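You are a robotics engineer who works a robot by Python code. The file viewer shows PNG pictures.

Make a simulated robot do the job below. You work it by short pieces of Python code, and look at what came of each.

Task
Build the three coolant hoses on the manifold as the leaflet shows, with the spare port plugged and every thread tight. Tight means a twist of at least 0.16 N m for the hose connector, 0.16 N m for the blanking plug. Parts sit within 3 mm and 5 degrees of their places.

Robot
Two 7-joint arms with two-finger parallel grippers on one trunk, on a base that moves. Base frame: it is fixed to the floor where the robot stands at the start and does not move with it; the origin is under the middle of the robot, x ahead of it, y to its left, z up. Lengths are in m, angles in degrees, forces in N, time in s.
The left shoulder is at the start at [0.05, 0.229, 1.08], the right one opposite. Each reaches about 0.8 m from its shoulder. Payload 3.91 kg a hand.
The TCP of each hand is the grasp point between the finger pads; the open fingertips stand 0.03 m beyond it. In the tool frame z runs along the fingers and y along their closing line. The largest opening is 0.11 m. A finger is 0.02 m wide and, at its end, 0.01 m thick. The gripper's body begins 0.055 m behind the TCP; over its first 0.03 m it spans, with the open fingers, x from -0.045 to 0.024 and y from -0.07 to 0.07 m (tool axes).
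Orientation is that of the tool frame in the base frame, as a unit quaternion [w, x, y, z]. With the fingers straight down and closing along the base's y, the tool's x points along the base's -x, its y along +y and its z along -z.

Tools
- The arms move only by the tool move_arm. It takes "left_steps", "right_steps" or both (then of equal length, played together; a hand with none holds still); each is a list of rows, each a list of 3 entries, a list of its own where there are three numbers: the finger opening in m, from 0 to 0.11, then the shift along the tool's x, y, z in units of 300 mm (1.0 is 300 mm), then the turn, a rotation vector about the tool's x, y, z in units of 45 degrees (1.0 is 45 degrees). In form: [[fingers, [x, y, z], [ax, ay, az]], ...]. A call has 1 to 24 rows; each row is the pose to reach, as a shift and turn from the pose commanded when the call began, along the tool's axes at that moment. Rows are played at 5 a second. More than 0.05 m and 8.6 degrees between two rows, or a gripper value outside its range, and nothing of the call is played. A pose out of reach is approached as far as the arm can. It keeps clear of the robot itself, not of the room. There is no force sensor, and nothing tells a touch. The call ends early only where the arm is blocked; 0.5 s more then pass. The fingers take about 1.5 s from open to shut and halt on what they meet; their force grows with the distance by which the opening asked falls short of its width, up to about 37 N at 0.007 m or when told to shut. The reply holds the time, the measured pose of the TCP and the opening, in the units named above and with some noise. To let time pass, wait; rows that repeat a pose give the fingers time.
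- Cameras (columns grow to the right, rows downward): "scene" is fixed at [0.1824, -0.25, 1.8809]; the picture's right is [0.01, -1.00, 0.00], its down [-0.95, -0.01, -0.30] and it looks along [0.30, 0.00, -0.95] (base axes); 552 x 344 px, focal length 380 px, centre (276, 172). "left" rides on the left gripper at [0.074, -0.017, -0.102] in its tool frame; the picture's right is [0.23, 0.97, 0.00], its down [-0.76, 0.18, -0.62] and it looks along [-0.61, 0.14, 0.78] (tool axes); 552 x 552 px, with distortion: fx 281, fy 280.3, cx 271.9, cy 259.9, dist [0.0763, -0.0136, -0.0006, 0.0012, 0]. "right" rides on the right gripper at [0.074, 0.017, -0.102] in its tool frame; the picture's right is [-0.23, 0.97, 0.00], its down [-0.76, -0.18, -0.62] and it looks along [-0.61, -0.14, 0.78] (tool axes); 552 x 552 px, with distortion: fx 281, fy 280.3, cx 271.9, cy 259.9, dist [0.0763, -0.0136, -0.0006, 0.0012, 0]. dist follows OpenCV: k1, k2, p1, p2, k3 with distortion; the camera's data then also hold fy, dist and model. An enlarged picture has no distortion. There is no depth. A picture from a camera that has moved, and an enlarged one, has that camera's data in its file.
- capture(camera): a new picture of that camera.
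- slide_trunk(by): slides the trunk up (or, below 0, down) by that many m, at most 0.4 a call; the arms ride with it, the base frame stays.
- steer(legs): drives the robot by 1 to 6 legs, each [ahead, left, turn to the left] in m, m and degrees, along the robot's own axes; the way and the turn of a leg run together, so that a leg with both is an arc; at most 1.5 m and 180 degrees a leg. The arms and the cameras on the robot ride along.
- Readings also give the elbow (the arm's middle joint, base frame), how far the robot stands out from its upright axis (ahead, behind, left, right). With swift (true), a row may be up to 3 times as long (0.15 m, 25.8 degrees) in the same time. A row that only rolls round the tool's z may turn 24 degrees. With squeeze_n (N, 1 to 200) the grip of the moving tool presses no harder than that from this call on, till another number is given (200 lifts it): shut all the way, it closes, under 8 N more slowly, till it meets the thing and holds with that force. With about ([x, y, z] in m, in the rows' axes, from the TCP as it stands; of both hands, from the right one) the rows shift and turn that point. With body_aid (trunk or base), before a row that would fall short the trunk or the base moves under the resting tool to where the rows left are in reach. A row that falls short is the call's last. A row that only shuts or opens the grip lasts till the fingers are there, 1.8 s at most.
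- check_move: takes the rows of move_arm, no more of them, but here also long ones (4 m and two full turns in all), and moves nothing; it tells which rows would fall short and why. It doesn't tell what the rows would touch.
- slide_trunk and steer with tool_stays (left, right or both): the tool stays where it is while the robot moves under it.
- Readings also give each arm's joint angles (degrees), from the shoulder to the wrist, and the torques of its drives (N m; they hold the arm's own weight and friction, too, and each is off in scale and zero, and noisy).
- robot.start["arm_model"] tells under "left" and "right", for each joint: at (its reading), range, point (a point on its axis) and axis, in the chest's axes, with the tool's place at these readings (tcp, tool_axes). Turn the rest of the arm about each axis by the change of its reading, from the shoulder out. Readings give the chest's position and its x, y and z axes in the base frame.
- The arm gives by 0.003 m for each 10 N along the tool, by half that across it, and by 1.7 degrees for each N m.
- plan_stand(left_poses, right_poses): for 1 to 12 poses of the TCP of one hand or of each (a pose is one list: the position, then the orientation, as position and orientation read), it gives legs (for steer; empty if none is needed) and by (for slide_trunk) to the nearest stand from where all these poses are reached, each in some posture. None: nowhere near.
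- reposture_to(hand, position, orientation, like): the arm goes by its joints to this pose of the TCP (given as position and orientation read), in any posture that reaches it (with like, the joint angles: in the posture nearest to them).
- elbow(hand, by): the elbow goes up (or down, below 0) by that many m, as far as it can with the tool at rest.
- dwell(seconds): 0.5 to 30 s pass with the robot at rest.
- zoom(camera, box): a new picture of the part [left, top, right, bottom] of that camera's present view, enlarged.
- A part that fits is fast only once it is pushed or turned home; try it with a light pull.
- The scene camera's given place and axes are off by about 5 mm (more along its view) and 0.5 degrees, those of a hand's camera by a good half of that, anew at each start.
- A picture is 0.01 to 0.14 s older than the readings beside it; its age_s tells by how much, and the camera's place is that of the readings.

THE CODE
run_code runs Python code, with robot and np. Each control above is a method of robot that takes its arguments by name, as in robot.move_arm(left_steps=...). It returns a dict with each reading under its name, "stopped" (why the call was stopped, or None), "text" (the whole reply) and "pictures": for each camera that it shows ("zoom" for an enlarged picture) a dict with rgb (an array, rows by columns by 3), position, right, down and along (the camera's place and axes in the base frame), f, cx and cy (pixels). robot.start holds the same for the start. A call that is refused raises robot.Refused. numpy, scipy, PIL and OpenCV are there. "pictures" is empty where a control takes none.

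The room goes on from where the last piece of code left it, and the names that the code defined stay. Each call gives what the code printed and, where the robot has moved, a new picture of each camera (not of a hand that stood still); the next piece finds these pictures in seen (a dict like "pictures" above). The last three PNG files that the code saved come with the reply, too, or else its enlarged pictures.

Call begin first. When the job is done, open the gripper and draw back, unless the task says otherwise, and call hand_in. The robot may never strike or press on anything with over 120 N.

Request:
begin()

```text
The code runs in /workdir/runs/start0.
t: 0.0
left_position: [0.3658, 0.1982, 1.113]
left_orientation: [0.0, -0.001, 1.0, 0.0]
left_opening: 0.11
left_joint angles: [117.7, 48.3, -80.6, 108.7, 118.8, -111.2, 67.5]
left_joint torques: [10.0, -2.22, 5.05, -2.34, -0.04, -0.04, 0.06]
left_elbow: [0.2428, 0.4444, 1.1851]
right_position: [0.3211, -0.1438, 1.1862]
right_orientation: [0.001, 0.0, 1.0, 0.0]
right_opening: 0.1101
right_joint angles: [126.5, 37.8, -76.0, 103.3, -49.8, 115.2, -101.4]
right_joint torques: [9.51, -0.71, 5.87, -2.92, 0.2, 0.08, 0.04]
right_elbow: [0.2539, -0.4037, 1.2362]
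trunk travel left (down, up): [-0.3, 0.203]
robot x, y, heading: [0.0028, -0.0017, 0.1]
stands out: [0.411, 0.295, 0.512, 0.469]
chest position: [-0.0001, 0.0012, 1.0803]
chest axes: [[1.0, 0.0, 0.0], [0.0, 1.0, 0.0], [0.0, 0.0, 1.0]]
at 0 s; pictures: scene, right, left
```

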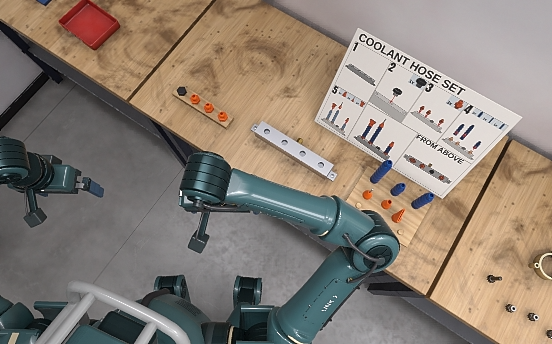

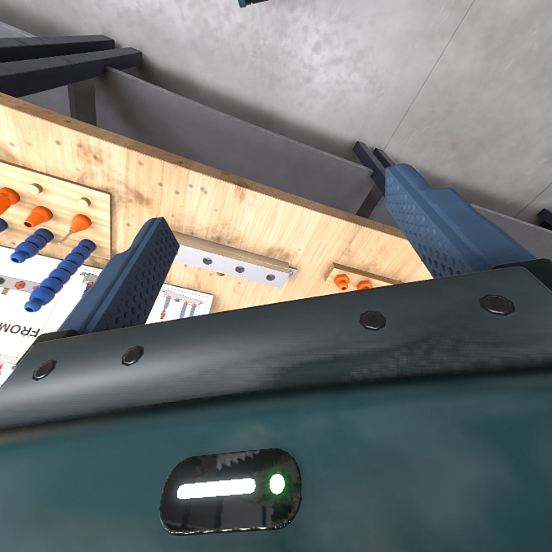

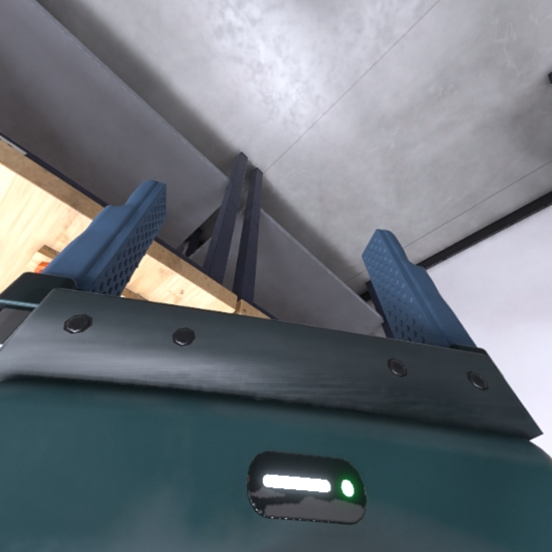

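```python
import json
print({k:v for k,v in robot.start.items() if k not in ('pictures','text')})
from PIL import Image
def Z(cam,box,name=None):
    r=robot.zoom(camera=cam,box=box)
    p=r['pictures']['zoom']
    if name: Image.fromarray(p['rgb']).save(name)
    return p
p=Z('scene',[310,20,530,200],'a.png'); print(p['rgb'].shape,{k:v for k,v in p.items() if k!='rgb'})
p=Z('scene',[160,60,350,200],'b.png')
p=Z('scene',[340,140,450,250],'c.png')
```

```text
{'stopped': None, 't': 0.0, 'left_position': [0.3658, 0.1982, 1.113], 'left_orientation': [0.0, -0.001, 1.0, 0.0], 'left_opening': 0.11, 'left_joint angles': [117.7, 48.3, -80.6, 108.7, 118.8, -111.2, 67.5], 'left_joint torques': [10.0, -2.22, 5.05, -2.34, -0.04, -0.04, 0.06], 'left_elbow': [0.2428, 0.4444, 1.1851], 'right_position': [0.3211, -0.1438, 1.1862], 'right_orientation': [0.001, 0.0, 1.0, 0.0], 'right_opening': 0.1101, 'right_joint angles': [126.5, 37.8, -76.0, 103.3, -49.8, 115.2, -101.4], 'right_joint torques': [9.51, -0.71, 5.87, -2.92, 0.2, 0.08, 0.04], 'right_elbow': [0.2539, -0.4037, 1.2362], 'trunk travel left (down, up)': [-0.3, 0.203], 'robot x, y, heading': [0.0028, -0.0017, 0.1], 'stands out': [0.411, 0.295, 0.512, 0.469], 'chest position': [-0.0001, 0.0012, 1.0803], 'chest axes': [[1.0, 0.0, 0.0], [0.0, 1.0, 0.0], [0.0, 0.0, 1.0]], 'arm_model': {'left': {'at': [117.68, 48.33, -80.59, 108.72, 118.79, -111.21, 67.53], 'range': [[-66.0, 170.0], [-23.0, 147.0], [-147.0, 147.0], [2.0, 144.0], [-164.0, 164.0], [-115.0, 115.0], [-172.0, 172.0]], 'point': [[0.05, 0.1646, 0.0], [0.05, 0.229, 0.0], [0.1048, 0.2985, 0.0287], [0.2441, 0.4474, 0.1055], [0.2932, 0.3747, 0.1493], [0.366, 0.1991, 0.2231], [0.3661, 0.1991, 0.1681]], 'axis': [[0.0, -1.0, 0.0], [-0.4646, 0.0, 0.8855], [-0.5888, -0.7469, -0.3089],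 [0.5665, -0.1087, -0.8169], [-0.3571, 0.861, -0.3622], [-0.9237, -0.3832, 0.0], [-0.0002, 0.0003, 1.0]], 'slides': [False, False, False, False, False, False, False], 'tcp': [0.3661, 0.199, 0.0331], 'tool_axes': [[-1.0, -0.001, -0.0002], [-0.001, 1.0, -0.0003], [0.0002, -0.0003, -1.0]]}, 'right': {'at': [126.53, 37.78, -75.98, 103.33, -49.8, 115.16, -101.35], 'range': [[-66.0, 170.0], [-23.0, 147.0], [-147.0, 147.0], [2.0, 144.0], [-164.0, 164.0], [-115.0, 115.0], [-172.0, 172.0]], 'point': [[0.05, -0.1646, 0.0], [0.05, -0.229, 0.0], [0.1091, -0.286, 0.0437], [0.2535, -0.4036, 0.1568], [0.2845, -0.3268, 0.2093], [0.3209, -0.1458, 0.2961], [0.3209, -0.1458, 0.2411]], 'axis': [[0.0, -1.0, 0.0], [0.5952, 0.0, -0.8036], [0.6351, -0.6127, 0.4704], [-0.6968, -0.1915, 0.6913], [0.1781, 0.8874, 0.4253], [-0.9804, 0.1968, 0.0], [0.0, 0.0, -1.0]], 'slides': [False, False, False, False, False, False, False], 'tcp': [0.3209, -0.1458, 0.1061], 'tool_axes': [[-1.0, 0.0, 0.0], [0.0, 1.0, 0.0], [0.0, 0.0, -1.0]]}}}
(344, 552, 3) {'position': array([ 0.1824, -0.25  ,  1.8809]), 'right': array([ 0.015 , -0.9999,  0.    ]), 'down': array([-0.954 , -0.0143, -0.2993]), 'along': array([ 0.2993,  0.0045, -0.9542]), 'f': 727.1, 'cx': 24.5, 'cy': 290.5, 'age_s': 0.089}
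at 0 s; pictures: a.png, b.png, c.png
```

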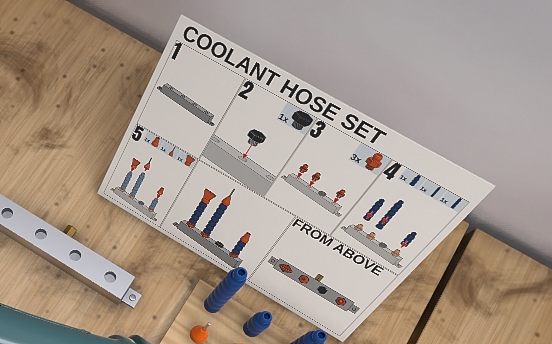

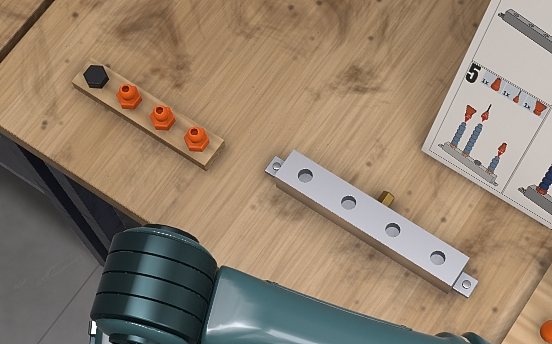

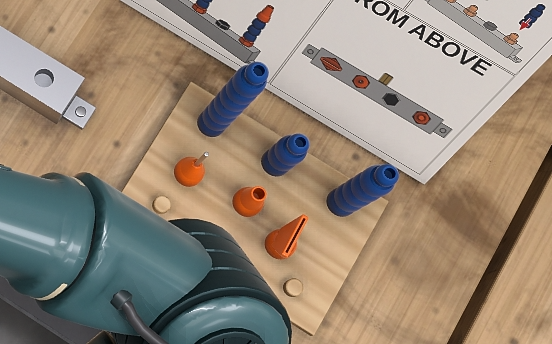

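```python
p=Z('scene',[335,50,415,110],'a.png')
p=Z('scene',[405,72,515,142],'b.png')
p=Z('scene',[315,85,415,160],'c.png')
```

```text
at 0 s; pictures: a.png, b.png, c.png
```

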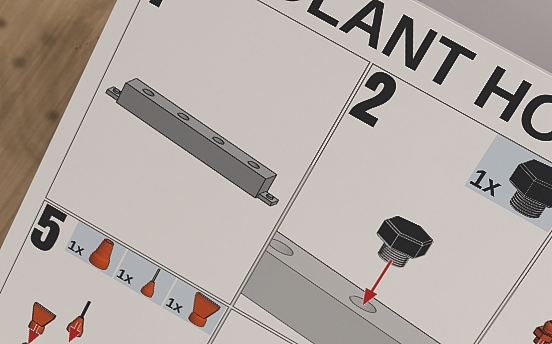

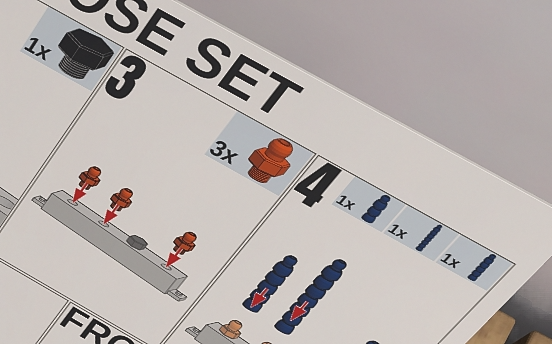

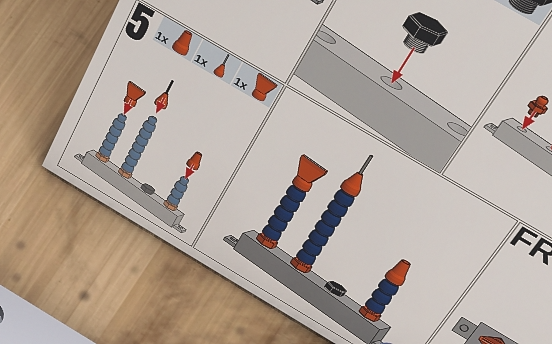

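```python
p=Z('scene',[435,95,510,160],'a.png')
p=Z('scene',[318,85,370,140],'b.png')
p=Z('scene',[395,130,475,195],'c.png')
```

```text
at 0 s; pictures: a.png, b.png, c.png
```

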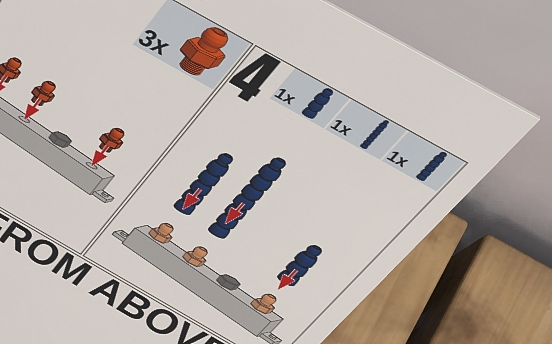

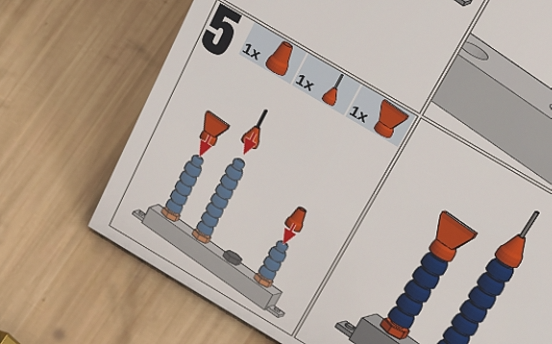

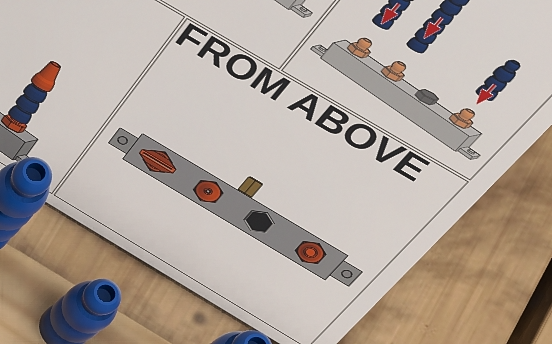

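```python
p=Z('scene',[403,148,455,188],'a.png')
p=Z('scene',[345,108,405,162],'b.png')
p=Z('scene',[358,152,440,228],'c.png')
```

```text
at 0 s; pictures: a.png, b.png, c.png
```

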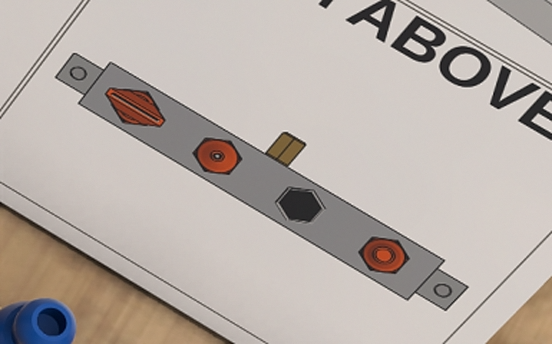

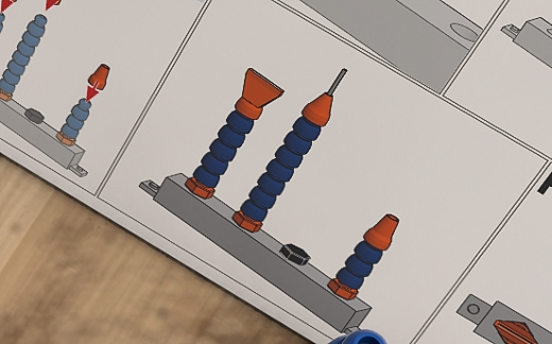

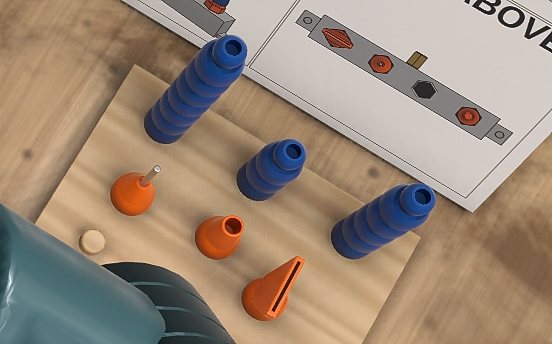

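```python
import cv2
from scipy.spatial.transform import Rotation as Rot
np.set_printoptions(precision=4, suppress=True, linewidth=160)
def q2R(q): return Rot.from_quat([q[1],q[2],q[3],q[0]]).as_matrix()
def R2q(R):
    x,y,z,w=Rot.from_matrix(R).as_quat(); return [float(w),float(x),float(y),float(z)]
def ray(p,u,v):
    if p.get('dist') is not None:
        K=np.array([[p['f'],0,p['cx']],[0,p.get('fy',p['f']),p['cy']],[0,0,1.]])
        x,y=cv2.undistortPoints(np.array([[[u,v]]],float),K,np.array(p['dist'],float))[0,0]
    else:
        x=(u-p['cx'])/p['f']; y=(v-p['cy'])/p.get('fy',p['f'])
    d=np.array(p['along'])+x*np.array(p['right'])+y*np.array(p['down'])
    return np.array(p['position'],float), d/np.linalg.norm(d)
def onz(p,u,v,z):
    o,d=ray(p,u,v); return o+d*(z-o[2])/d[2]
def tri(rays):
    A=np.zeros((3,3));b=np.zeros(3)
    for o,d in rays:
        M=np.eye(3)-np.outer(d,d);A+=M;b+=M@o
    X=np.linalg.solve(A,b)
    return X,[float(np.linalg.norm(np.cross(X-o,d))) for o,d in rays]
S=robot.start['pictures']
for k in S: print(k,{a:b for a,b in S[k].items() if a!='rgb'})
pr=Z('right',[160,210,320,320],'a.png')
ps=Z('scene',[245,115,345,185],'b.png')
print({a:b for a,b in pr.items() if a!='rgb'})
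for i in range(4):
    r=robot.dwell(seconds=0.5); print(r['t'],r['left_position'],r['left_orientation'],r['right_position'],r['left_joint torques'],r['robot x, y, heading'],r['chest position'])
print(r['text'])
```

```text
scene {'position': array([ 0.1824, -0.25  ,  1.8809]), 'right': array([ 0.015 , -0.9999,  0.    ]), 'down': array([-0.954 , -0.0143, -0.2993]), 'along': array([ 0.2993,  0.0045, -0.9542]), 'f': 380.5, 'cx': 276.0, 'cy': 172.0, 'age_s': 0.089}
right {'position': array([ 0.2472, -0.1278,  1.2893]), 'right': array([0.2269, 0.974 , 0.0018]), 'down': array([ 0.7614, -0.1785,  0.6232]), 'along': array([ 0.6072, -0.14  , -0.782 ]), 'f': 281.0, 'cx': 271.9, 'cy': 259.9, 'fy': 280.3, 'dist': array([ 0.0763, -0.0136, -0.0006,  0.0012,  0.    ]), 'model': 'radial', 'age_s': 0.093}
left {'position': array([0.2922, 0.1816, 1.216 ]), 'right': array([-0.2277,  0.9737, -0.0008]), 'down': array([0.7621, 0.1787, 0.6223]), 'along': array([ 0.6061,  0.141 , -0.7828]), 'f': 281.0, 'cx': 271.9, 'cy': 259.9, 'fy': 280.3, 'dist': array([ 0.0763, -0.0136, -0.0006,  0.0012,  0.    ]), 'model': 'radial', 'age_s': 0.06}
{'position': array([ 0.2472, -0.1278,  1.2893]), 'right': array([0.2269, 0.974 , 0.0018]), 'down': array([ 0.7614, -0.1785,  0.6232]), 'along': array([ 0.6072, -0.14  , -0.782 ]), 'f': 976.9, 'cx': 385.1, 'cy': 258.1, 'age_s': 0.093}
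0.5 [0.3658, 0.1982, 1.1131] [0.0, -0.001, 1.0, 0.0] [0.3211, -0.1438, 1.1862] [9.84, -2.25, 5.12, -2.11, -0.02, -0.02, 0.03] [0.0028, -0.0017, 0.1] [-0.0001, 0.0012, 1.0803]
1.0 [0.3658, 0.1982, 1.1131] [0.0, -0.001, 1.0, 0.0] [0.3211, -0.1438, 1.1862] [9.94, -2.34, 5.13, -2.22, -0.03, -0.02, 0.05] [0.0028, -0.0017, 0.1] [-0.0001, 0.0012, 1.0803]
1.5 [0.3658, 0.1982, 1.113] [0.0, -0.001, 1.0, 0.0] [0.3211, -0.1438, 1.1862] [10.19, -2.22, 5.02, -2.28, -0.02, -0.03, 0.02] [0.0028, -0.0017, 0.1] [-0.0001, 0.0012, 1.0803]
2.0 [0.3658, 0.1982, 1.1131] [0.0, -0.001, 1.0, 0.0] [0.3211, -0.1438, 1.1862] [10.07, -2.28, 5.07, -2.24, -0.02, -0.04, 0.04] [0.0028, -0.0017, 0.1] [-0.0001, 0.0012, 1.0803]
t: 2.0
left_position: [0.3658, 0.1982, 1.1131]
left_orientation: [0.0, -0.001, 1.0, 0.0]
left_opening: 0.11
left_joint angles: [117.7, 48.3, -80.6, 108.7, 118.8, -111.2, 67.5]
left_joint torques: [10.07, -2.28, 5.07, -2.24, -0.02, -0.04, 0.04]
left_elbow: [0.2428, 0.4444, 1.1851]
right_position: [0.3211, -0.1438, 1.1862]
right_orientation: [0.001, 0.0, 1.0, 0.0]
right_opening: 0.1101
right_joint angles: [126.5, 37.8, -76.0, 103.3, -49.8, 115.2, -101.4]
right_joint torques: [9.51, -0.65, 5.78, -2.93, 0.21, 0.06, 0.06]
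right_elbow: [0.2539, -0.4037, 1.2362]
trunk travel left (down, up): [-0.3, 0.203]
robot x, y, heading: [0.0028, -0.0017, 0.1]
stands out: [0.411, 0.295, 0.512, 0.469]
chest position: [-0.0001, 0.0012, 1.0803]
chest axes: [[1.0, 0.0, 0.0], [0.0, 1.0, 0.0], [0.0, 0.0, 1.0]]
at 2 s; pictures: scene, a.png, b.png
```

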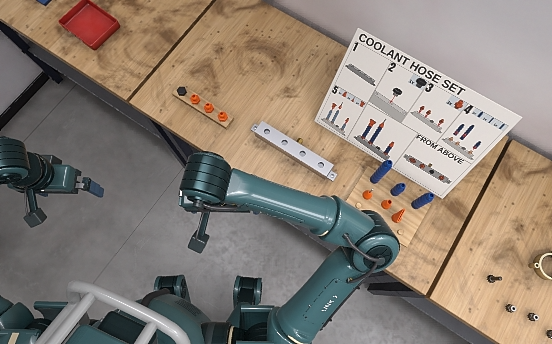

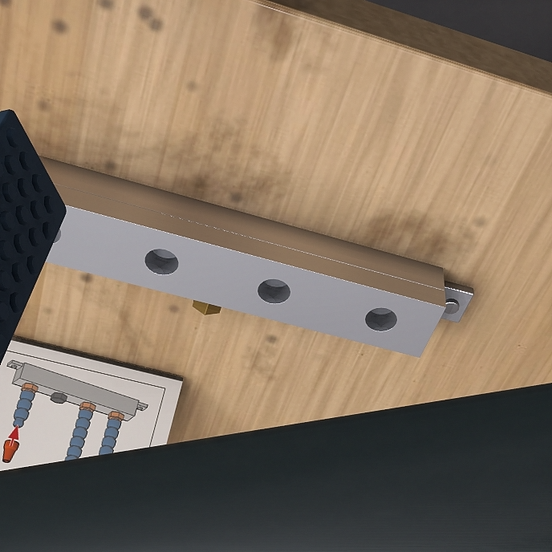

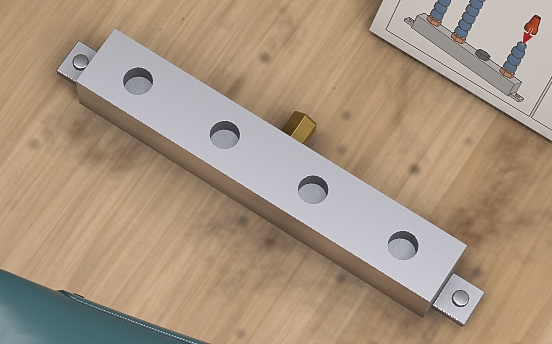

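```python
for a,b in [((380.5,319),(137.5,81)),((274,290.5),(224.7,135)),((161.7,261.5),(313,190))]:
    print(tri([ray(pr,*a),ray(ps,*b)]))
sc=S['scene']
print(tri([ray(pr,451,305),ray(ps,80.5,61)]))
```

```text
(array([ 0.6254, -0.2172,  0.8598]), [0.0006995827924735712, 0.0006995827924735817])
(array([ 0.5898, -0.2703,  0.8616]), [0.0024117179853601137, 0.0024117179853602303])
(array([ 0.5526, -0.3221,  0.8673]), [0.004055987889612546, 0.004055987889612523])
(array([ 0.6543, -0.1796,  0.8245]), [0.000625750423988816, 0.0006257504239886703])
at 2 s; pictures: none, as the robot has not moved
```

```python
H=[onz(ps,*b,0.86) for b in [(137.5,81),(224.7,135),(313,190),(402.5,245.5)]]
print(np.array(H)); d=H[0]-H[3]; print(np.linalg.norm(d)/3, np.degrees(np.arctan2(d[1],d[0]))-90)
e=[onz(sc,u,v,0.825) for u,v in [(0,22),(130,102),(428,298)]]; print(np.array(e))
d=e[1]-e[2]; th=np.degrees(np.arctan2(d[1],d[0]))-90; print(th)
Rt=Rot.from_euler('z',th,degrees=True).as_matrix()
for n,P in [('edge',e[1]),('p1',H[0]),('p4',H[3]),('plug',onz(sc,182,91,0.85)),('c3',onz(sc,223,116,0.86)),('long',onz(sc,374,179,0.84)),('med',onz(sc,416,205,0.84)),('needle',onz(sc,367,195,0.84)),('flat',onz(sc,396,218,0.84)),('leaf bl',onz(sc,314,121,0.825)),('leaf br',onz(sc,443,198,0.825))]:
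    print(n,P,Rt.T@P)
print(Z('scene',[60,200,330,344],'a.png')['f'])
```

```text
[[ 0.6257 -0.2166  0.86  ]
 [ 0.5922 -0.2685  0.86  ]
 [ 0.5586 -0.3201  0.86  ]
 [ 0.5254 -0.3714  0.86  ]]
0.061486878478144984 -32.953515561718056
[[ 1.0215  0.6786  0.825 ]
 [ 0.7332  0.2089  0.825 ]
 [ 0.1718 -0.6507  0.825 ]]
-33.1521843100939
edge [0.7332 0.2089 0.825 ] [0.4996 0.5759 0.825 ]
p1 [ 0.6257 -0.2166  0.86  ] [0.6423 0.1608 0.86  ]
p4 [ 0.5254 -0.3714  0.86  ] [ 0.643  -0.0236  0.86  ]
plug [0.7597 0.0447 0.85  ] [0.6116 0.4529 0.85  ]
c3 [ 0.6733 -0.0864  0.86  ] [0.6109 0.2959 0.86  ]
long [ 0.4922 -0.5247  0.84  ] [ 0.699  -0.1702  0.84  ]
med [ 0.4182 -0.6372  0.84  ] [ 0.6986 -0.3048  0.84  ]
needle [ 0.4449 -0.5021  0.84  ] [ 0.6471 -0.1771  0.84  ]
flat [ 0.3807 -0.5785  0.84  ] [ 0.6351 -0.2761  0.84  ]
leaf bl [ 0.6776 -0.3579  0.825 ] [0.763  0.0709 0.825 ]
leaf br [ 0.4432 -0.7216  0.825 ] [ 0.7657 -0.3618  0.825 ]
777.9
at 2 s; pictures: a.png
```

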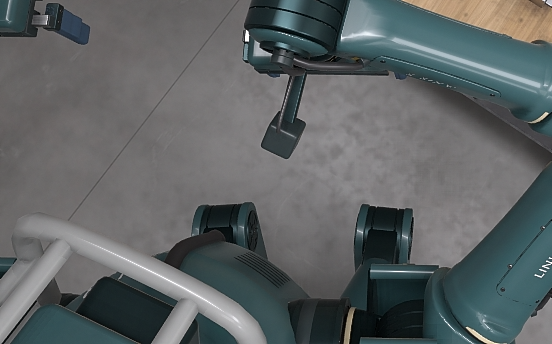

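```python
r=robot.steer(legs=[[0,0,-33.0],[0.14,0.07,0]])
print(r['text'])
```

```text
t: 5.3
left_position: [0.5716, -0.047, 1.1132]
left_orientation: [0.0, 0.281, 0.96, 0.001]
left_opening: 0.11
left_joint angles: [117.7, 48.3, -80.6, 108.7, 118.8, -111.2, 67.5]
left_joint torques: [10.11, -2.5, 5.0, -2.23, -0.03, -0.02, 0.03]
left_elbow: [0.6031, 0.228, 1.1882]
right_position: [0.3479, -0.3144, 1.1859]
right_orientation: [0.0, 0.281, 0.96, 0.0]
right_opening: 0.1101
right_joint angles: [126.5, 37.8, -76.0, 103.3, -49.8, 115.2, -101.3]
right_joint torques: [9.6, -0.66, 6.01, -2.97, 0.19, 0.08, 0.03]
right_elbow: [0.1523, -0.4954, 1.2386]
trunk travel left (down, up): [-0.3, 0.203]
robot x, y, heading: [0.1608, -0.0208, -32.4]
stands out: [0.411, 0.295, 0.512, 0.469]
chest position: [0.1558, -0.0183, 1.0801]
chest axes: [[0.8417, -0.5399, -0.0003], [0.5399, 0.8417, -0.0002], [0.0003, 0.0, 1.0]]
at 5 s; pictures: scene, right, left
```

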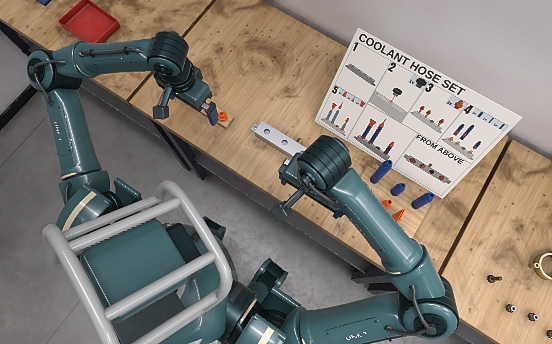

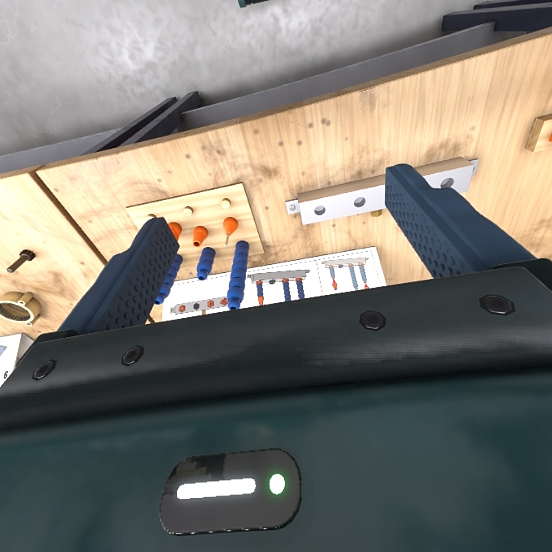

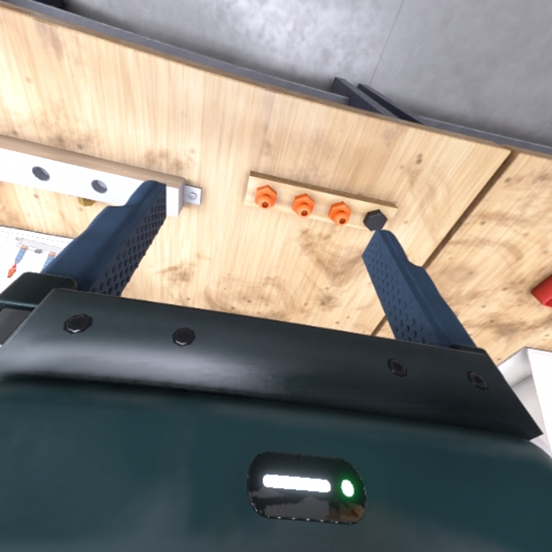

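```python
TH=-33.0
Rt=Rot.from_euler('z',TH,degrees=True).as_matrix()
D0=np.diag([-1.,1,-1])
def Rz(a): return Rot.from_euler('z',a,degrees=True).as_matrix()
def Ry(a): return Rot.from_euler('y',a,degrees=True).as_matrix()
def Rx(a): return Rot.from_euler('x',a,degrees=True).as_matrix()
def down(psi): return Rz(psi)@D0          # in table frame
last=r
def meas(h,r=None):
    r=r or last
    return Rt.T@np.array(r[h+'_position']), Rt.T@q2R(r[h+'_orientation'])
def yawof(R):
    M=R@D0; return np.degrees(np.arctan2(M[1,0]-M[0,1],M[0,0]+M[1,1]))
def tiltof(R): return np.degrees([R[0,2],R[1,2]])
cmd={h:meas(h) for h in ('left','right')}
grip={'left':0.11,'right':0.11}
def st(h,r=None):
    r=r or last; p,R=meas(h,r)
    print(h,'t',r['t'],'p',p,'yaw %.1f'%yawof(R),'tilt',tiltof(R).round(2),'err mm',((p-cmd[h][0])*1000).round(1),'open',r[h+'_opening'],'q',r[h+'_joint angles'],'tau',r[h+'_joint torques'],'STOP:'+str(r['stopped']) if r['stopped'] else '')
def play(h,poses,**kw):
    """poses: list of (p,R,open) in table frame; <=24"""
    global last
    p0,R0=cmd[h]
    rows=[[float(o),[float(x) for x in R0.T@(p-p0)/0.3],[float(x) for x in Rot.from_matrix(R0.T@R).as_rotvec()/np.radians(45)]] for p,R,o in poses]
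    r=robot.move_arm(**{h+'_steps':rows},**kw); last=r
    if r['stopped']:
        print('STOPPED',r['stopped']); cmd[h]=meas(h,r)
    else: cmd[h]=(np.array(poses[-1][0],float),poses[-1][1])
    grip[h]=poses[-1][2]
    return r
def go(h,p=None,R=None,o=None,step=0.035,astep=8.0,hold=0,**kw):
    p0,R0=cmd[h]
    p=p0 if p is None else np.array(p,float); R=R0 if R is None else R
    o=grip[h] if o is None else o
    rv=Rot.from_matrix(R0.T@R).as_rotvec()
    n=max(1,int(np.ceil(np.linalg.norm(p-p0)/step-1e-6)),int(np.ceil(np.degrees(np.linalg.norm(rv))/astep-1e-6)))
    poses=[(p0+(p-p0)*i/n,R0@Rot.from_rotvec(rv*i/n).as_matrix(),o) for i in range(1,n+1)]
    poses+=[poses[-1]]*hold
    for i in range(0,len(poses),20):
        r=play(h,poses[i:i+20],**kw)
        if r['stopped']: break
    return r
def roll(h,dpsi,dz=0,astep=22,o=None,**kw):
    """turn about the vertical by dpsi (ccw from above +)"""
    p0,R0=cmd[h]; o=grip[h] if o is None else o
    n=max(1,int(np.ceil(abs(dpsi)/astep-1e-6)))
    poses=[(p0+np.array([0,0,dz*i/n]),R0@Rz(-dpsi*i/n),o) for i in range(1,n+1)]
    k=max(1,min(24,int(170/(abs(dpsi)/n+1e-9))))
    for i in range(0,n,k):
        r=play(h,poses[i:i+k],**kw)
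        if r['stopped']: break
    return r
def wait(s=0.5):
    global last
    last=robot.dwell(seconds=s); return last
def toT(p):
    q=dict(p)
    for k in ('position','right','down','along'): q[k]=Rt.T@np.array(p[k])
    return q
go('right',[0.45,-0.27,1.15],down(0)); st('right')
go('left',[0.60,0.16,1.0],down(0)); st('left')
print(last['text'])
```

```text
right t 7.1 p [ 0.4484 -0.2689  1.1499] yaw -0.1 tilt [0.01 0.36] err mm [-1.6  1.1 -0.1] open 0.1101 q [161.9, 68.6, -121.7, 110.3, -53.7, 115.4, -136.5] tau [5.91, -7.55, 6.22, -2.43, 0.14, 0.11, 0.09] 
left t 8.8 p [0.6025 0.1592 0.9988] yaw -0.1 tilt [ 0.06 -0.22] err mm [ 2.5 -0.8 -1.2] open 0.11 q [106.6, 27.1, -92.5, 93.0, 105.2, -94.1, 65.7] tau [13.52, 0.21, 6.11, -1.11, -0.11, 0.05, 0.09] 
t: 8.8
left_position: [0.592, -0.1946, 0.9988]
left_orientation: [0.0, 0.285, 0.958, -0.002]
left_opening: 0.11
left_joint angles: [106.6, 27.1, -92.5, 93.0, 105.2, -94.1, 65.7]
left_joint torques: [13.52, 0.21, 6.11, -1.11, -0.11, 0.05, 0.09]
left_elbow: [0.615, 0.1064, 1.1585]
right_position: [0.2289, -0.4708, 1.1496]
right_orientation: [0.001, 0.285, 0.958, 0.002]
right_opening: 0.1101
right_joint angles: [162.0, 68.6, -121.5, 110.3, -53.7, 115.7, -136.5]
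right_joint torques: [6.13, -6.94, 5.92, -2.64, 0.22, 0.04, 0.03]
right_elbow: [-0.0358, -0.5021, 1.198]
left joints allow a turn about the tool's z of: [240.0, -110.0]
trunk travel left (down, up): [-0.3, 0.203]
robot x, y, heading: [0.1573, -0.0186, -32.6]
stands out: [0.507, 0.295, 0.413, 0.58]
chest position: [0.1562, -0.0182, 1.0798]
chest axes: [[0.8417, -0.5399, 0.0001], [0.5399, 0.8417, -0.0002], [0.0, 0.0002, 1.0]]
at 9 s; pictures: scene, right, left
```

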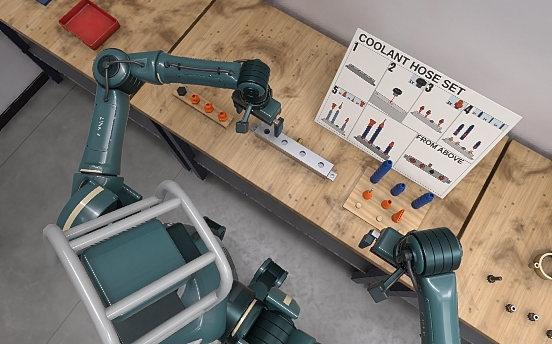

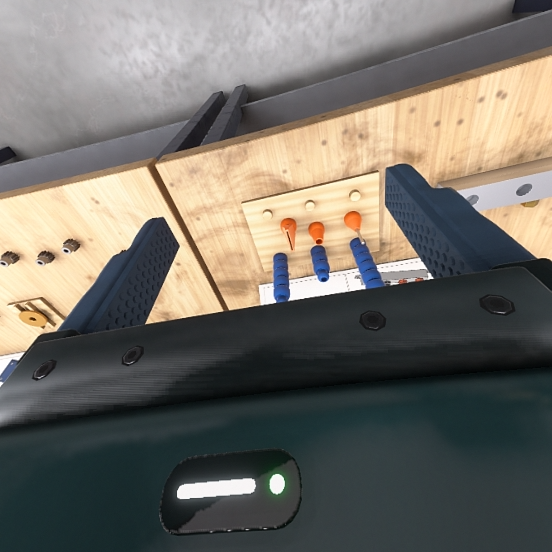

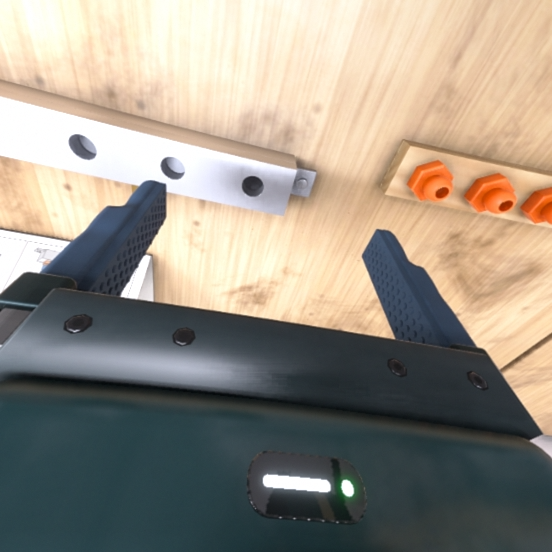

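```python
for i in range(3):
    wait(0.5); st('left'); st('right')
last=robot.slide_trunk(by=0.10, tool_stays='both'); print(last['text']); st('left'); st('right')
wait(1); st('left'); st('right')
```

```text
left t 9.3 p [0.6023 0.1593 0.9991] yaw -0.1 tilt [ 0.1  -0.33] err mm [ 2.3 -0.7 -0.9] open 0.11 q [106.7, 27.3, -92.4, 93.2, 105.2, -94.1, 65.8] tau [13.85, 0.26, 6.04, -0.98, -0.04, -0.01, 0.07] 
right t 9.3 p [ 0.4484 -0.2703  1.1494] yaw -0.1 tilt [0.05 0.25] err mm [-1.6 -0.3 -0.6] open 0.1101 q [161.9, 68.6, -121.5, 110.3, -53.7, 115.7, -136.5] tau [6.16, -6.74, 5.98, -2.66, 0.2, 0.07, 0.04] 
left t 9.8 p [0.6022 0.1594 0.9992] yaw -0.1 tilt [ 0.1  -0.33] err mm [ 2.2 -0.6 -0.8] open 0.11 q [106.7, 27.3, -92.4, 93.2, 105.2, -94.1, 65.8] tau [13.5, 0.04, 5.95, -1.29, -0.03, -0.04, 0.04] 
right t 9.8 p [ 0.4485 -0.2703  1.1494] yaw -0.1 tilt [0.05 0.25] err mm [-1.5 -0.3 -0.6] open 0.1101 q [161.9, 68.6, -121.5, 110.3, -53.7, 115.7, -136.5] tau [6.22, -6.91, 6.06, -2.69, 0.18, 0.05, 0.06] 
left t 10.3 p [0.6023 0.1595 0.9992] yaw -0.1 tilt [ 0.1  -0.33] err mm [ 2.3 -0.5 -0.8] open 0.11 q [106.7, 27.3, -92.4, 93.2, 105.2, -94.1, 65.8] tau [13.21, -0.3, 6.1, -1.29, -0.04, 0.0, 0.05] 
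right t 10.3 p [ 0.4485 -0.2703  1.1494] yaw -0.1 tilt [0.05 0.25] err mm [-1.5 -0.3 -0.6] open 0.1101 q [161.9, 68.6, -121.5, 110.3, -53.7, 115.7, -136.5] tau [6.37, -7.01, 6.02, -2.67, 0.17, 0.06, 0.04] 
t: 12.6
left_position: [0.5916, -0.1946, 0.9985]
left_orientation: [0.0, 0.285, 0.958, -0.003]
left_opening: 0.11
left_joint angles: [97.9, 27.9, -99.0, 96.8, 96.4, -83.7, 67.6]
left_joint torques: [13.91, -0.54, 6.3, -0.43, 0.01, -0.13, 0.05]
left_elbow: [0.6246, 0.1053, 1.2196]
right_position: [0.2299, -0.4705, 1.1499]
right_orientation: [0.001, 0.285, 0.958, 0.002]
right_opening: 0.1101
right_joint angles: [157.4, 78.9, -128.7, 124.1, -64.6, 106.5, -134.7]
right_joint torques: [6.47, -7.62, 6.68, -2.25, 0.29, 0.15, 0.03]
right_elbow: [-0.051, -0.5115, 1.2464]
trunk travel left (down, up): [-0.4, 0.103]
robot x, y, heading: [0.1573, -0.0186, -32.6]
stands out: [0.506, 0.295, 0.419, 0.597]
chest position: [0.156, -0.0183, 1.1818]
chest axes: [[0.8417, -0.5399, 0.0001], [0.5399, 0.8417, 0.0], [-0.0001, 0.0, 1.0]]
left t 12.6 p [0.6021 0.159  0.9985] yaw -0.1 tilt [ 0.1  -0.33] err mm [ 2.1 -1.  -1.5] open 0.11 q [97.9, 27.9, -99.0, 96.8, 96.4, -83.7, 67.6] tau [13.91, -0.54, 6.3, -0.43, 0.01, -0.13, 0.05] 
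right t 12.6 p [ 0.4491 -0.2694  1.1499] yaw -0.1 tilt [0.05 0.25] err mm [-0.9  0.6 -0.1] open 0.1101 q [157.4, 78.9, -128.7, 124.1, -64.6, 106.5, -134.7] tau [6.47, -7.62, 6.68, -2.25, 0.29, 0.15, 0.03] 
left t 13.6 p [0.6021 0.1592 0.9996] yaw -0.1 tilt [ 0.1  -0.33] err mm [ 2.1 -0.8 -0.4] open 0.11 q [98.0, 28.0, -98.9, 96.9, 96.5, -83.8, 67.6] tau [13.62, -0.03, 6.28, -0.45, -0.02, -0.02, 0.02] 
right t 13.6 p [ 0.4478 -0.2704  1.1509] yaw -0.1 tilt [0.05 0.25] err mm [-2.2 -0.4  0.9] open 0.1101 q [157.5, 78.9, -128.7, 124.1, -64.5, 106.6, -134.7] tau [6.12, -7.65, 6.36, -2.04, 0.19, 0.08, 0.05]
at 14 s; pictures: scene
```

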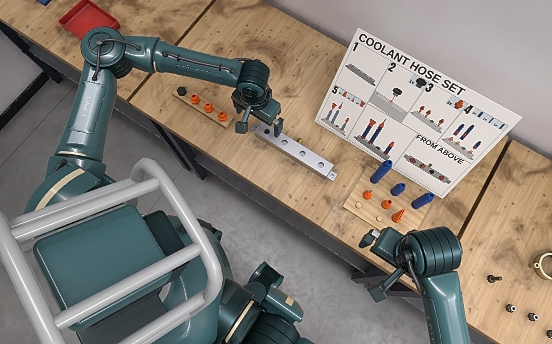

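```python
scT=toT(sc)
for z in (0.85,0.9,0.95,1.0,1.05):
    a,b=onz(scT,358,27,z),onz(scT,523,117,z); print(z,a,b,np.linalg.norm(a-b))
CAM0={'left':dict(p=np.array([0.074,-0.017,-0.102])),'right':dict(p=np.array([0.074,0.017,-0.102]))}
KK=np.array([[281,0,271.9],[0,280.3,259.9],[0,0,1.]]); DD=np.array([0.0763,-0.0136,-0.0006,0.0012,0])
for h in ('left','right'):
    p=robot.capture(camera=h); q=toT(p['pictures'][h]); P,R=meas(h,p) if h+'_position' in p else meas(h)
    CAM0[h]['p']=R.T@(q['position']-P); CAM0[h]['R']=R.T@np.stack([q['right'],q['down'],q['along']],1)
    print(h,CAM0[h], list(p.keys()))
def projraw(h,X):
    P,R=meas(h); C=P+R@CAM0[h]['p']; Rc=R@CAM0[h]['R']
    x=(Rc.T@(np.atleast_2d(X)-C).T).T
    return cv2.projectPoints(x,np.zeros(3),np.zeros(3),KK,DD)[0][:,0]
def look(h,X,half=46,name=None):
    u,v=projraw(h,np.array(X,float))[0]
    u=float(np.clip(u,half,552-half)); v=float(np.clip(v,half,552-half))
    r=robot.zoom(camera=h,box=[int(round(u-half)),int(round(v-half)),int(round(u+half)),int(round(v+half))])
    q=toT(r['pictures']['zoom']); q['hand']=h; q['tcp']=meas(h); q['q']=last[h+'_joint angles']
    if name: Image.fromarray(q['rgb']).save(name)
    return q
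def proj(q,X):
    X=np.atleast_2d(X)-q['position']; z=X@q['along']
    return np.stack([q['cx']+q['f']*(X@q['right'])/z,q['cy']+q.get('fy',q['f'])*(X@q['down'])/z],-1)
def ortho(q,c,size=0.04,n=400):
    """view from above on the plane z=c[2]; up=+x(table), left=+y"""
    s=(np.arange(n)-(n-1)/2)*size/n
    Y,X=np.meshgrid(c[1]-s,c[0]-s)
    uv=proj(q,np.stack([X.ravel(),Y.ravel(),np.full(n*n,c[2])],1)).reshape(n,n,2).astype(np.float32)
    return cv2.remap(q['rgb'],uv[...,0],uv[...,1],cv2.INTER_CUBIC)
PORT=np.array([Rt.T@h for h in H]); print(PORT)
go('left',[0.63,0.13,0.95],down(0)); wait(0.7); st('left')
q1=look('left',PORT[0],46,'a.png'); q2=look('left',PORT[1],46,'b.png')
Image.fromarray(np.hstack([ortho(q1,PORT[0]),ortho(q2,PORT[1])])).save('c.png')
```

```text
0.85 [1.112  0.1233 0.85  ] [ 1.1093 -0.4447  0.85  ] 0.5679798174900789
0.9 [1.072 0.112 0.9  ] [ 1.0696 -0.4285  0.9   ] 0.5404320525521568
0.95 [1.0321 0.1006 0.95  ] [ 1.0298 -0.4122  0.95  ] 0.5128842876142347
1.0 [0.9922 0.0893 1.    ] [ 0.99  -0.396  1.   ] 0.48533652267631244
1.05 [0.9523 0.078  1.05  ] [ 0.9502 -0.3798  1.05  ] 0.4577887577383903
left {'p': array([ 0.073 , -0.0169, -0.1019]), 'R': array([[ 0.2279, -0.7611, -0.6072],
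       [ 0.9737,  0.1785,  0.1417],
       [ 0.0005, -0.6235,  0.7817]])} ['stopped', 'text', 'taken', 'pictures']
right {'p': array([ 0.0728,  0.0179, -0.1027]), 'R': array([[-0.2255, -0.7622, -0.6069],
       [ 0.9742, -0.1768, -0.1399],
       [-0.0006, -0.6228,  0.7824]])} ['stopped', 'text', 'taken', 'pictures']
[[ 0.6428  0.1591  0.86  ]
 [ 0.6429  0.0973  0.86  ]
 [ 0.6428  0.0358  0.86  ]
 [ 0.6429 -0.0254  0.86  ]]
left t 15.2 p [0.6325 0.1289 0.9499] yaw -0.1 tilt [ 0.1  -0.33] err mm [ 2.5 -1.1 -0.1] open 0.11 q [92.0, 20.1, -100.4, 85.7, 92.8, -80.1, 64.8] tau [14.39, 0.31, 6.07, -0.07, -0.02, -0.02, 0.04]
at 15 s; pictures: scene, left, a.png, b.png, c.png
```

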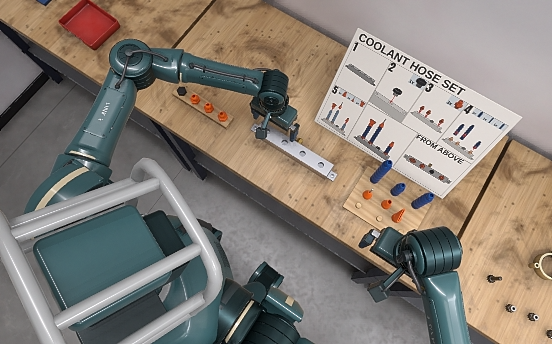

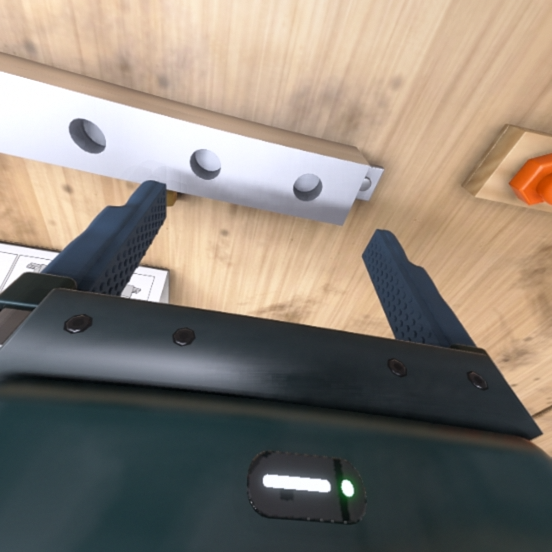

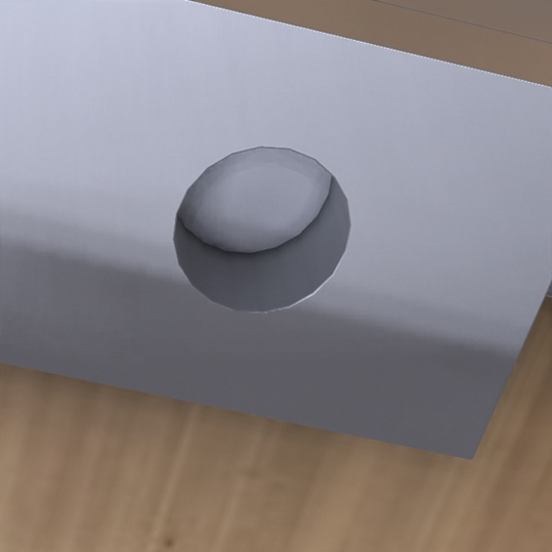

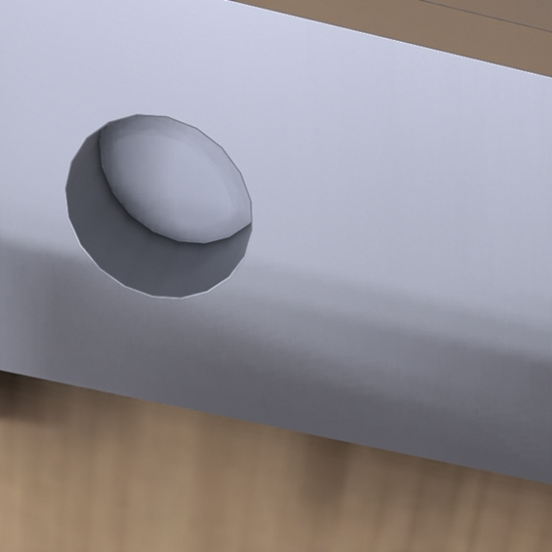

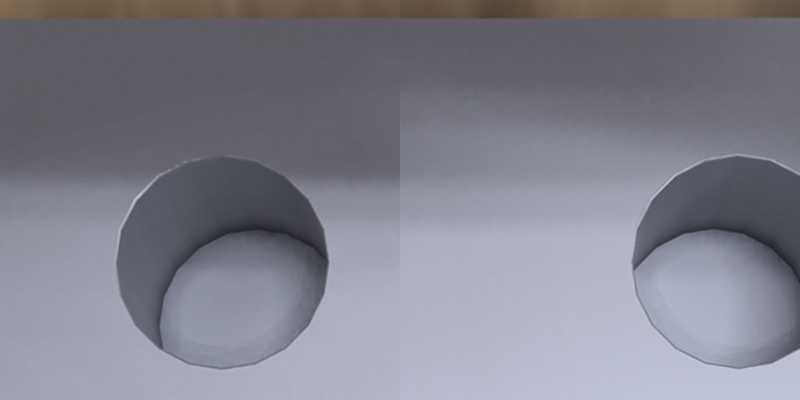

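```python
from scipy.ndimage import map_coordinates, gaussian_filter
from scipy.optimize import minimize, least_squares
def fitcircle(q,c,rr=(0.007,0.0105),size=0.05,n=400,search=0.012,show=None):
    im=ortho(q,c,size,n); g=gaussian_filter(im.astype(float).mean(2),1.2)
    gy,gx=np.gradient(g); s=size/n
    a=np.linspace(0,2*np.pi,120,endpoint=False); ca,sa=np.cos(a),np.sin(a)
    # coarse
    mag=np.hypot(gx,gy); best=None
    sat=lambda v: np.tanh(np.abs(v)/1.0)
    ux,uy=gx/(mag+1e-6),gy/(mag+1e-6); w=np.tanh(mag/1.5)
    c2,s2=(w*(ux*ux-uy*uy)).astype(np.float32),(w*2*ux*uy).astype(np.float32)
    for r in np.arange(rr[0],rr[1],s*1.5)/s:
        k=int(r)+3; yy,xx=np.mgrid[-k:k+1,-k:k+1]; d=np.hypot(xx,yy); ring=np.exp(-(d-r)**2/2/1.2**2); ring/=ring.sum(); an=np.arctan2(yy,xx)
        sc_=cv2.filter2D(c2,-1,(ring*np.cos(2*an)).astype(np.float32),borderType=cv2.BORDER_CONSTANT)+cv2.filter2D(s2,-1,(ring*np.sin(2*an)).astype(np.float32),borderType=cv2.BORDER_CONSTANT)
        m=int(search/s); sub=sc_[n//2-m:n//2+m,n//2-m:n//2+m]; i,j=np.unravel_index(sub.argmax(),sub.shape)
        if best is None or sub[i,j]>best[0]: best=(sub[i,j],j+n//2-m,i+n//2-m,r)
    score,x,y,r=best
    for it in range(2):
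        t=np.arange(-4,4.01,0.25)
        X=x+np.outer(ca,r+t);Y=y+np.outer(sa,r+t)
        v=np.abs(map_coordinates(gx,[Y,X],order=1)*ca[:,None]+map_coordinates(gy,[Y,X],order=1)*sa[:,None])
        k=v.argmax(1); px,py=X[np.arange(120),k],Y[np.arange(120),k]
        x,y,r=least_squares(lambda p:np.hypot(px-p[0],py-p[1])-p[2],[x,y,r],loss='soft_l1',f_scale=0.7).x
    C=np.array([c[0]-(y-(n-1)/2)*s,c[1]-(x-(n-1)/2)*s,c[2]])
    im=im.copy(); cv2.circle(im,(int(x*16),int(y*16)),int(r*16),(255,0,0),1,cv2.LINE_AA,4)
    return C,r*s,float(score),im
PORT=np.array([Rt.T@onz(ps,*b,0.893) for b in [(137.5,81),(224.7,135),(313,190),(402.5,245.5)]]); print(PORT)
OBS=[]
def survey(h,ids,half=50):
    ims=[]
    for i in ids:
        u,v=projraw(h,PORT[i])[0]
        if not(40<u<512 and 40<v<275): print(i,'out',u,v); continue
        q=look(h,PORT[i],half); C,r,s,im=fitcircle(q,PORT[i]); print(i,C,'r %.4f score %.2f'%(r,s))
        OBS.append(dict(h=h,i=i,q=q,C=C,r=r,s=s)); ims.append(cv2.resize(im,(200,200),interpolation=cv2.INTER_AREA))
    return ims
ims=survey('left',[0,1,2])
go('left',[0.65,0.07,1.0],down(0)); wait(0.7); st('left')
ims+=survey('left',[0,1,2,3])
def sheet(ims,name,cols=4):
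    ims=list(ims)
    while len(ims)%cols: ims.append(np.zeros_like(ims[0]))
    Image.fromarray(np.vstack([np.hstack(ims[i:i+cols]) for i in range(0,len(ims),cols)])).save(name)
sheet(ims,'a.png')
```

```text
[[ 0.6313  0.1504  0.893 ]
 [ 0.6315  0.0906  0.893 ]
 [ 0.6314  0.031   0.893 ]
 [ 0.6315 -0.0281  0.893 ]]
0 [0.6229 0.1494 0.893 ] r 0.0088 score 0.91
1 [0.623  0.0886 0.893 ] r 0.0088 score 0.94
2 [0.6232 0.0278 0.893 ] r 0.0087 score 0.97
left t 16.9 p [0.6514 0.0699 0.9981] yaw -0.1 tilt [ 0.1  -0.33] err mm [ 1.4 -0.1 -1.9] open 0.11 q [94.9, 8.7, -96.2, 72.7, 96.3, -86.0, 63.1] tau [14.97, 0.63, 5.6, -0.45, -0.03, -0.03, 0.04] 
0 [0.6226 0.1489 0.893 ] r 0.0087 score 0.94
1 [0.6228 0.0887 0.893 ] r 0.0087 score 0.95
2 [0.623  0.0286 0.893 ] r 0.0087 score 0.95
3 [ 0.6232 -0.0315  0.893 ] r 0.0087 score 0.95
at 17 s; pictures: scene, left, a.png
```

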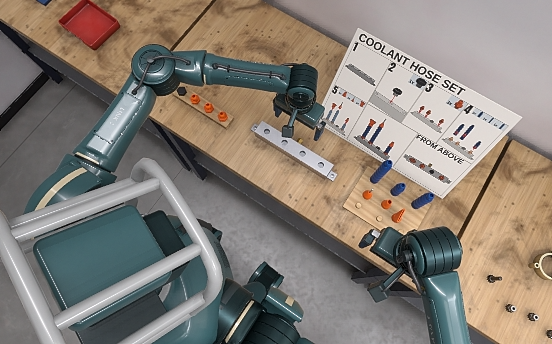

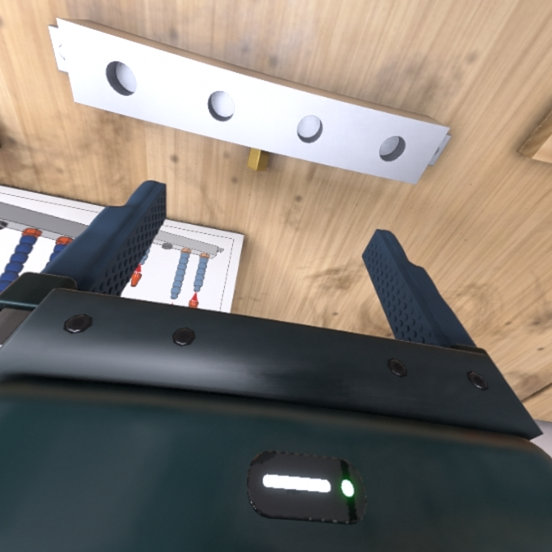

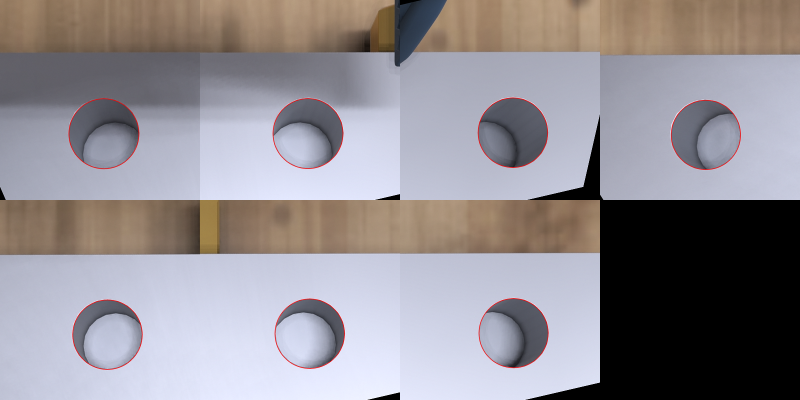

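```python
PORT=np.array([[0.623,0.149-0.06*i,0.893] for i in range(4)])
go('left',[0.623,0.059,0.965],down(0)); wait(0.6); st('left'); ims=survey('left',[0,1,2,3])
for d in (85,-175,-90,-40):
    roll('left',d); wait(0.7); st('left'); ims+=survey('left',[0,1,2,3])
sheet(ims,'a.png',5)
```

```text
left t 18.2 p [0.6258 0.0585 0.9629] yaw -0.1 tilt [ 0.1  -0.33] err mm [ 2.8 -0.5 -2.1] open 0.11 q [93.3, 8.9, -99.4, 78.7, 95.0, -81.6, 68.8] tau [14.81, 0.27, 6.07, -0.51, -0.01, -0.02, 0.03] 
0 [0.6222 0.1489 0.893 ] r 0.0086 score 0.91
1 [0.6223 0.0885 0.893 ] r 0.0086 score 0.93
2 [0.6223 0.0282 0.893 ] r 0.0087 score 0.94
3 [ 0.6225 -0.0319  0.893 ] r 0.0086 score 0.95
left t 20.3 p [0.6239 0.0575 0.9647] yaw 85.1 tilt [ 0.2  -0.12] err mm [ 0.9 -1.5 -0.3] open 0.11 q [94.0, 8.5, -101.2, 78.5, 95.9, -80.2, 153.9] tau [14.43, 0.4, 5.93, -0.48, -0.05, -0.02, 0.02] 
0 out 257.79461072124064 285.0973639903094
1 [0.6173 0.0923 0.893 ] r 0.0087 score 0.93
2 [0.6175 0.032  0.893 ] r 0.0087 score 0.94
3 out 304.0880225507189 -13.05140706836761
left t 23.5 p [0.6262 0.0572 0.9641] yaw -90.0 tilt [-0.01 -0.26] err mm [ 3.2 -1.8 -0.9] open 0.11 q [89.2, 9.0, -95.7, 78.0, 90.6, -83.9, -21.3] tau [14.74, -0.43, 6.12, 0.22, -0.04, -0.03, 0.05] 
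0 out 314.60957220855346 -24.62044852150194
1 [0.6204 0.0824 0.893 ] r 0.0086 score 0.89
2 [0.6207 0.0225 0.893 ] r 0.0086 score 0.97
3 out 244.25144605442875 279.8728737595834
left t 25.6 p [0.6253 0.0583 0.9642] yaw -179.9 tilt [-0.22 -0.07] err mm [ 2.3 -0.7 -0.8] open 0.11 q [89.8, 8.8, -96.4, 77.9, 91.4, -83.7, -111.2] tau [14.6, -0.22, 5.91, 0.14, -0.06, -0.05, 0.05] 
0 [0.6129 0.1453 0.893 ] r 0.0087 score 0.91
1 [0.6129 0.0848 0.893 ] r 0.0087 score 0.91
2 [0.6131 0.0242 0.893 ] r 0.0087 score 0.90
3 [ 0.6132 -0.0364  0.893 ] r 0.0087 score 0.81
left t 27.2 p [0.6251 0.0585 0.9642] yaw 139.8 tilt [-0.24 -0.21] err mm [ 2.1 -0.5 -0.8] open 0.11 q [89.8, 9.0, -96.2, 78.2, 91.3, -83.7, -151.3] tau [14.68, 0.03, 6.07, -0.04, -0.07, -0.01, 0.05] 
0 [0.6141 0.1485 0.893 ] r 0.0086 score 0.88
1 [0.6143 0.0882 0.893 ] r 0.0087 score 0.95
2 [0.6144 0.0278 0.893 ] r 0.0087 score 0.92
3 [ 0.6144 -0.0328  0.893 ] r 0.0088 score 0.95
at 27 s; pictures: scene, left, a.png
```

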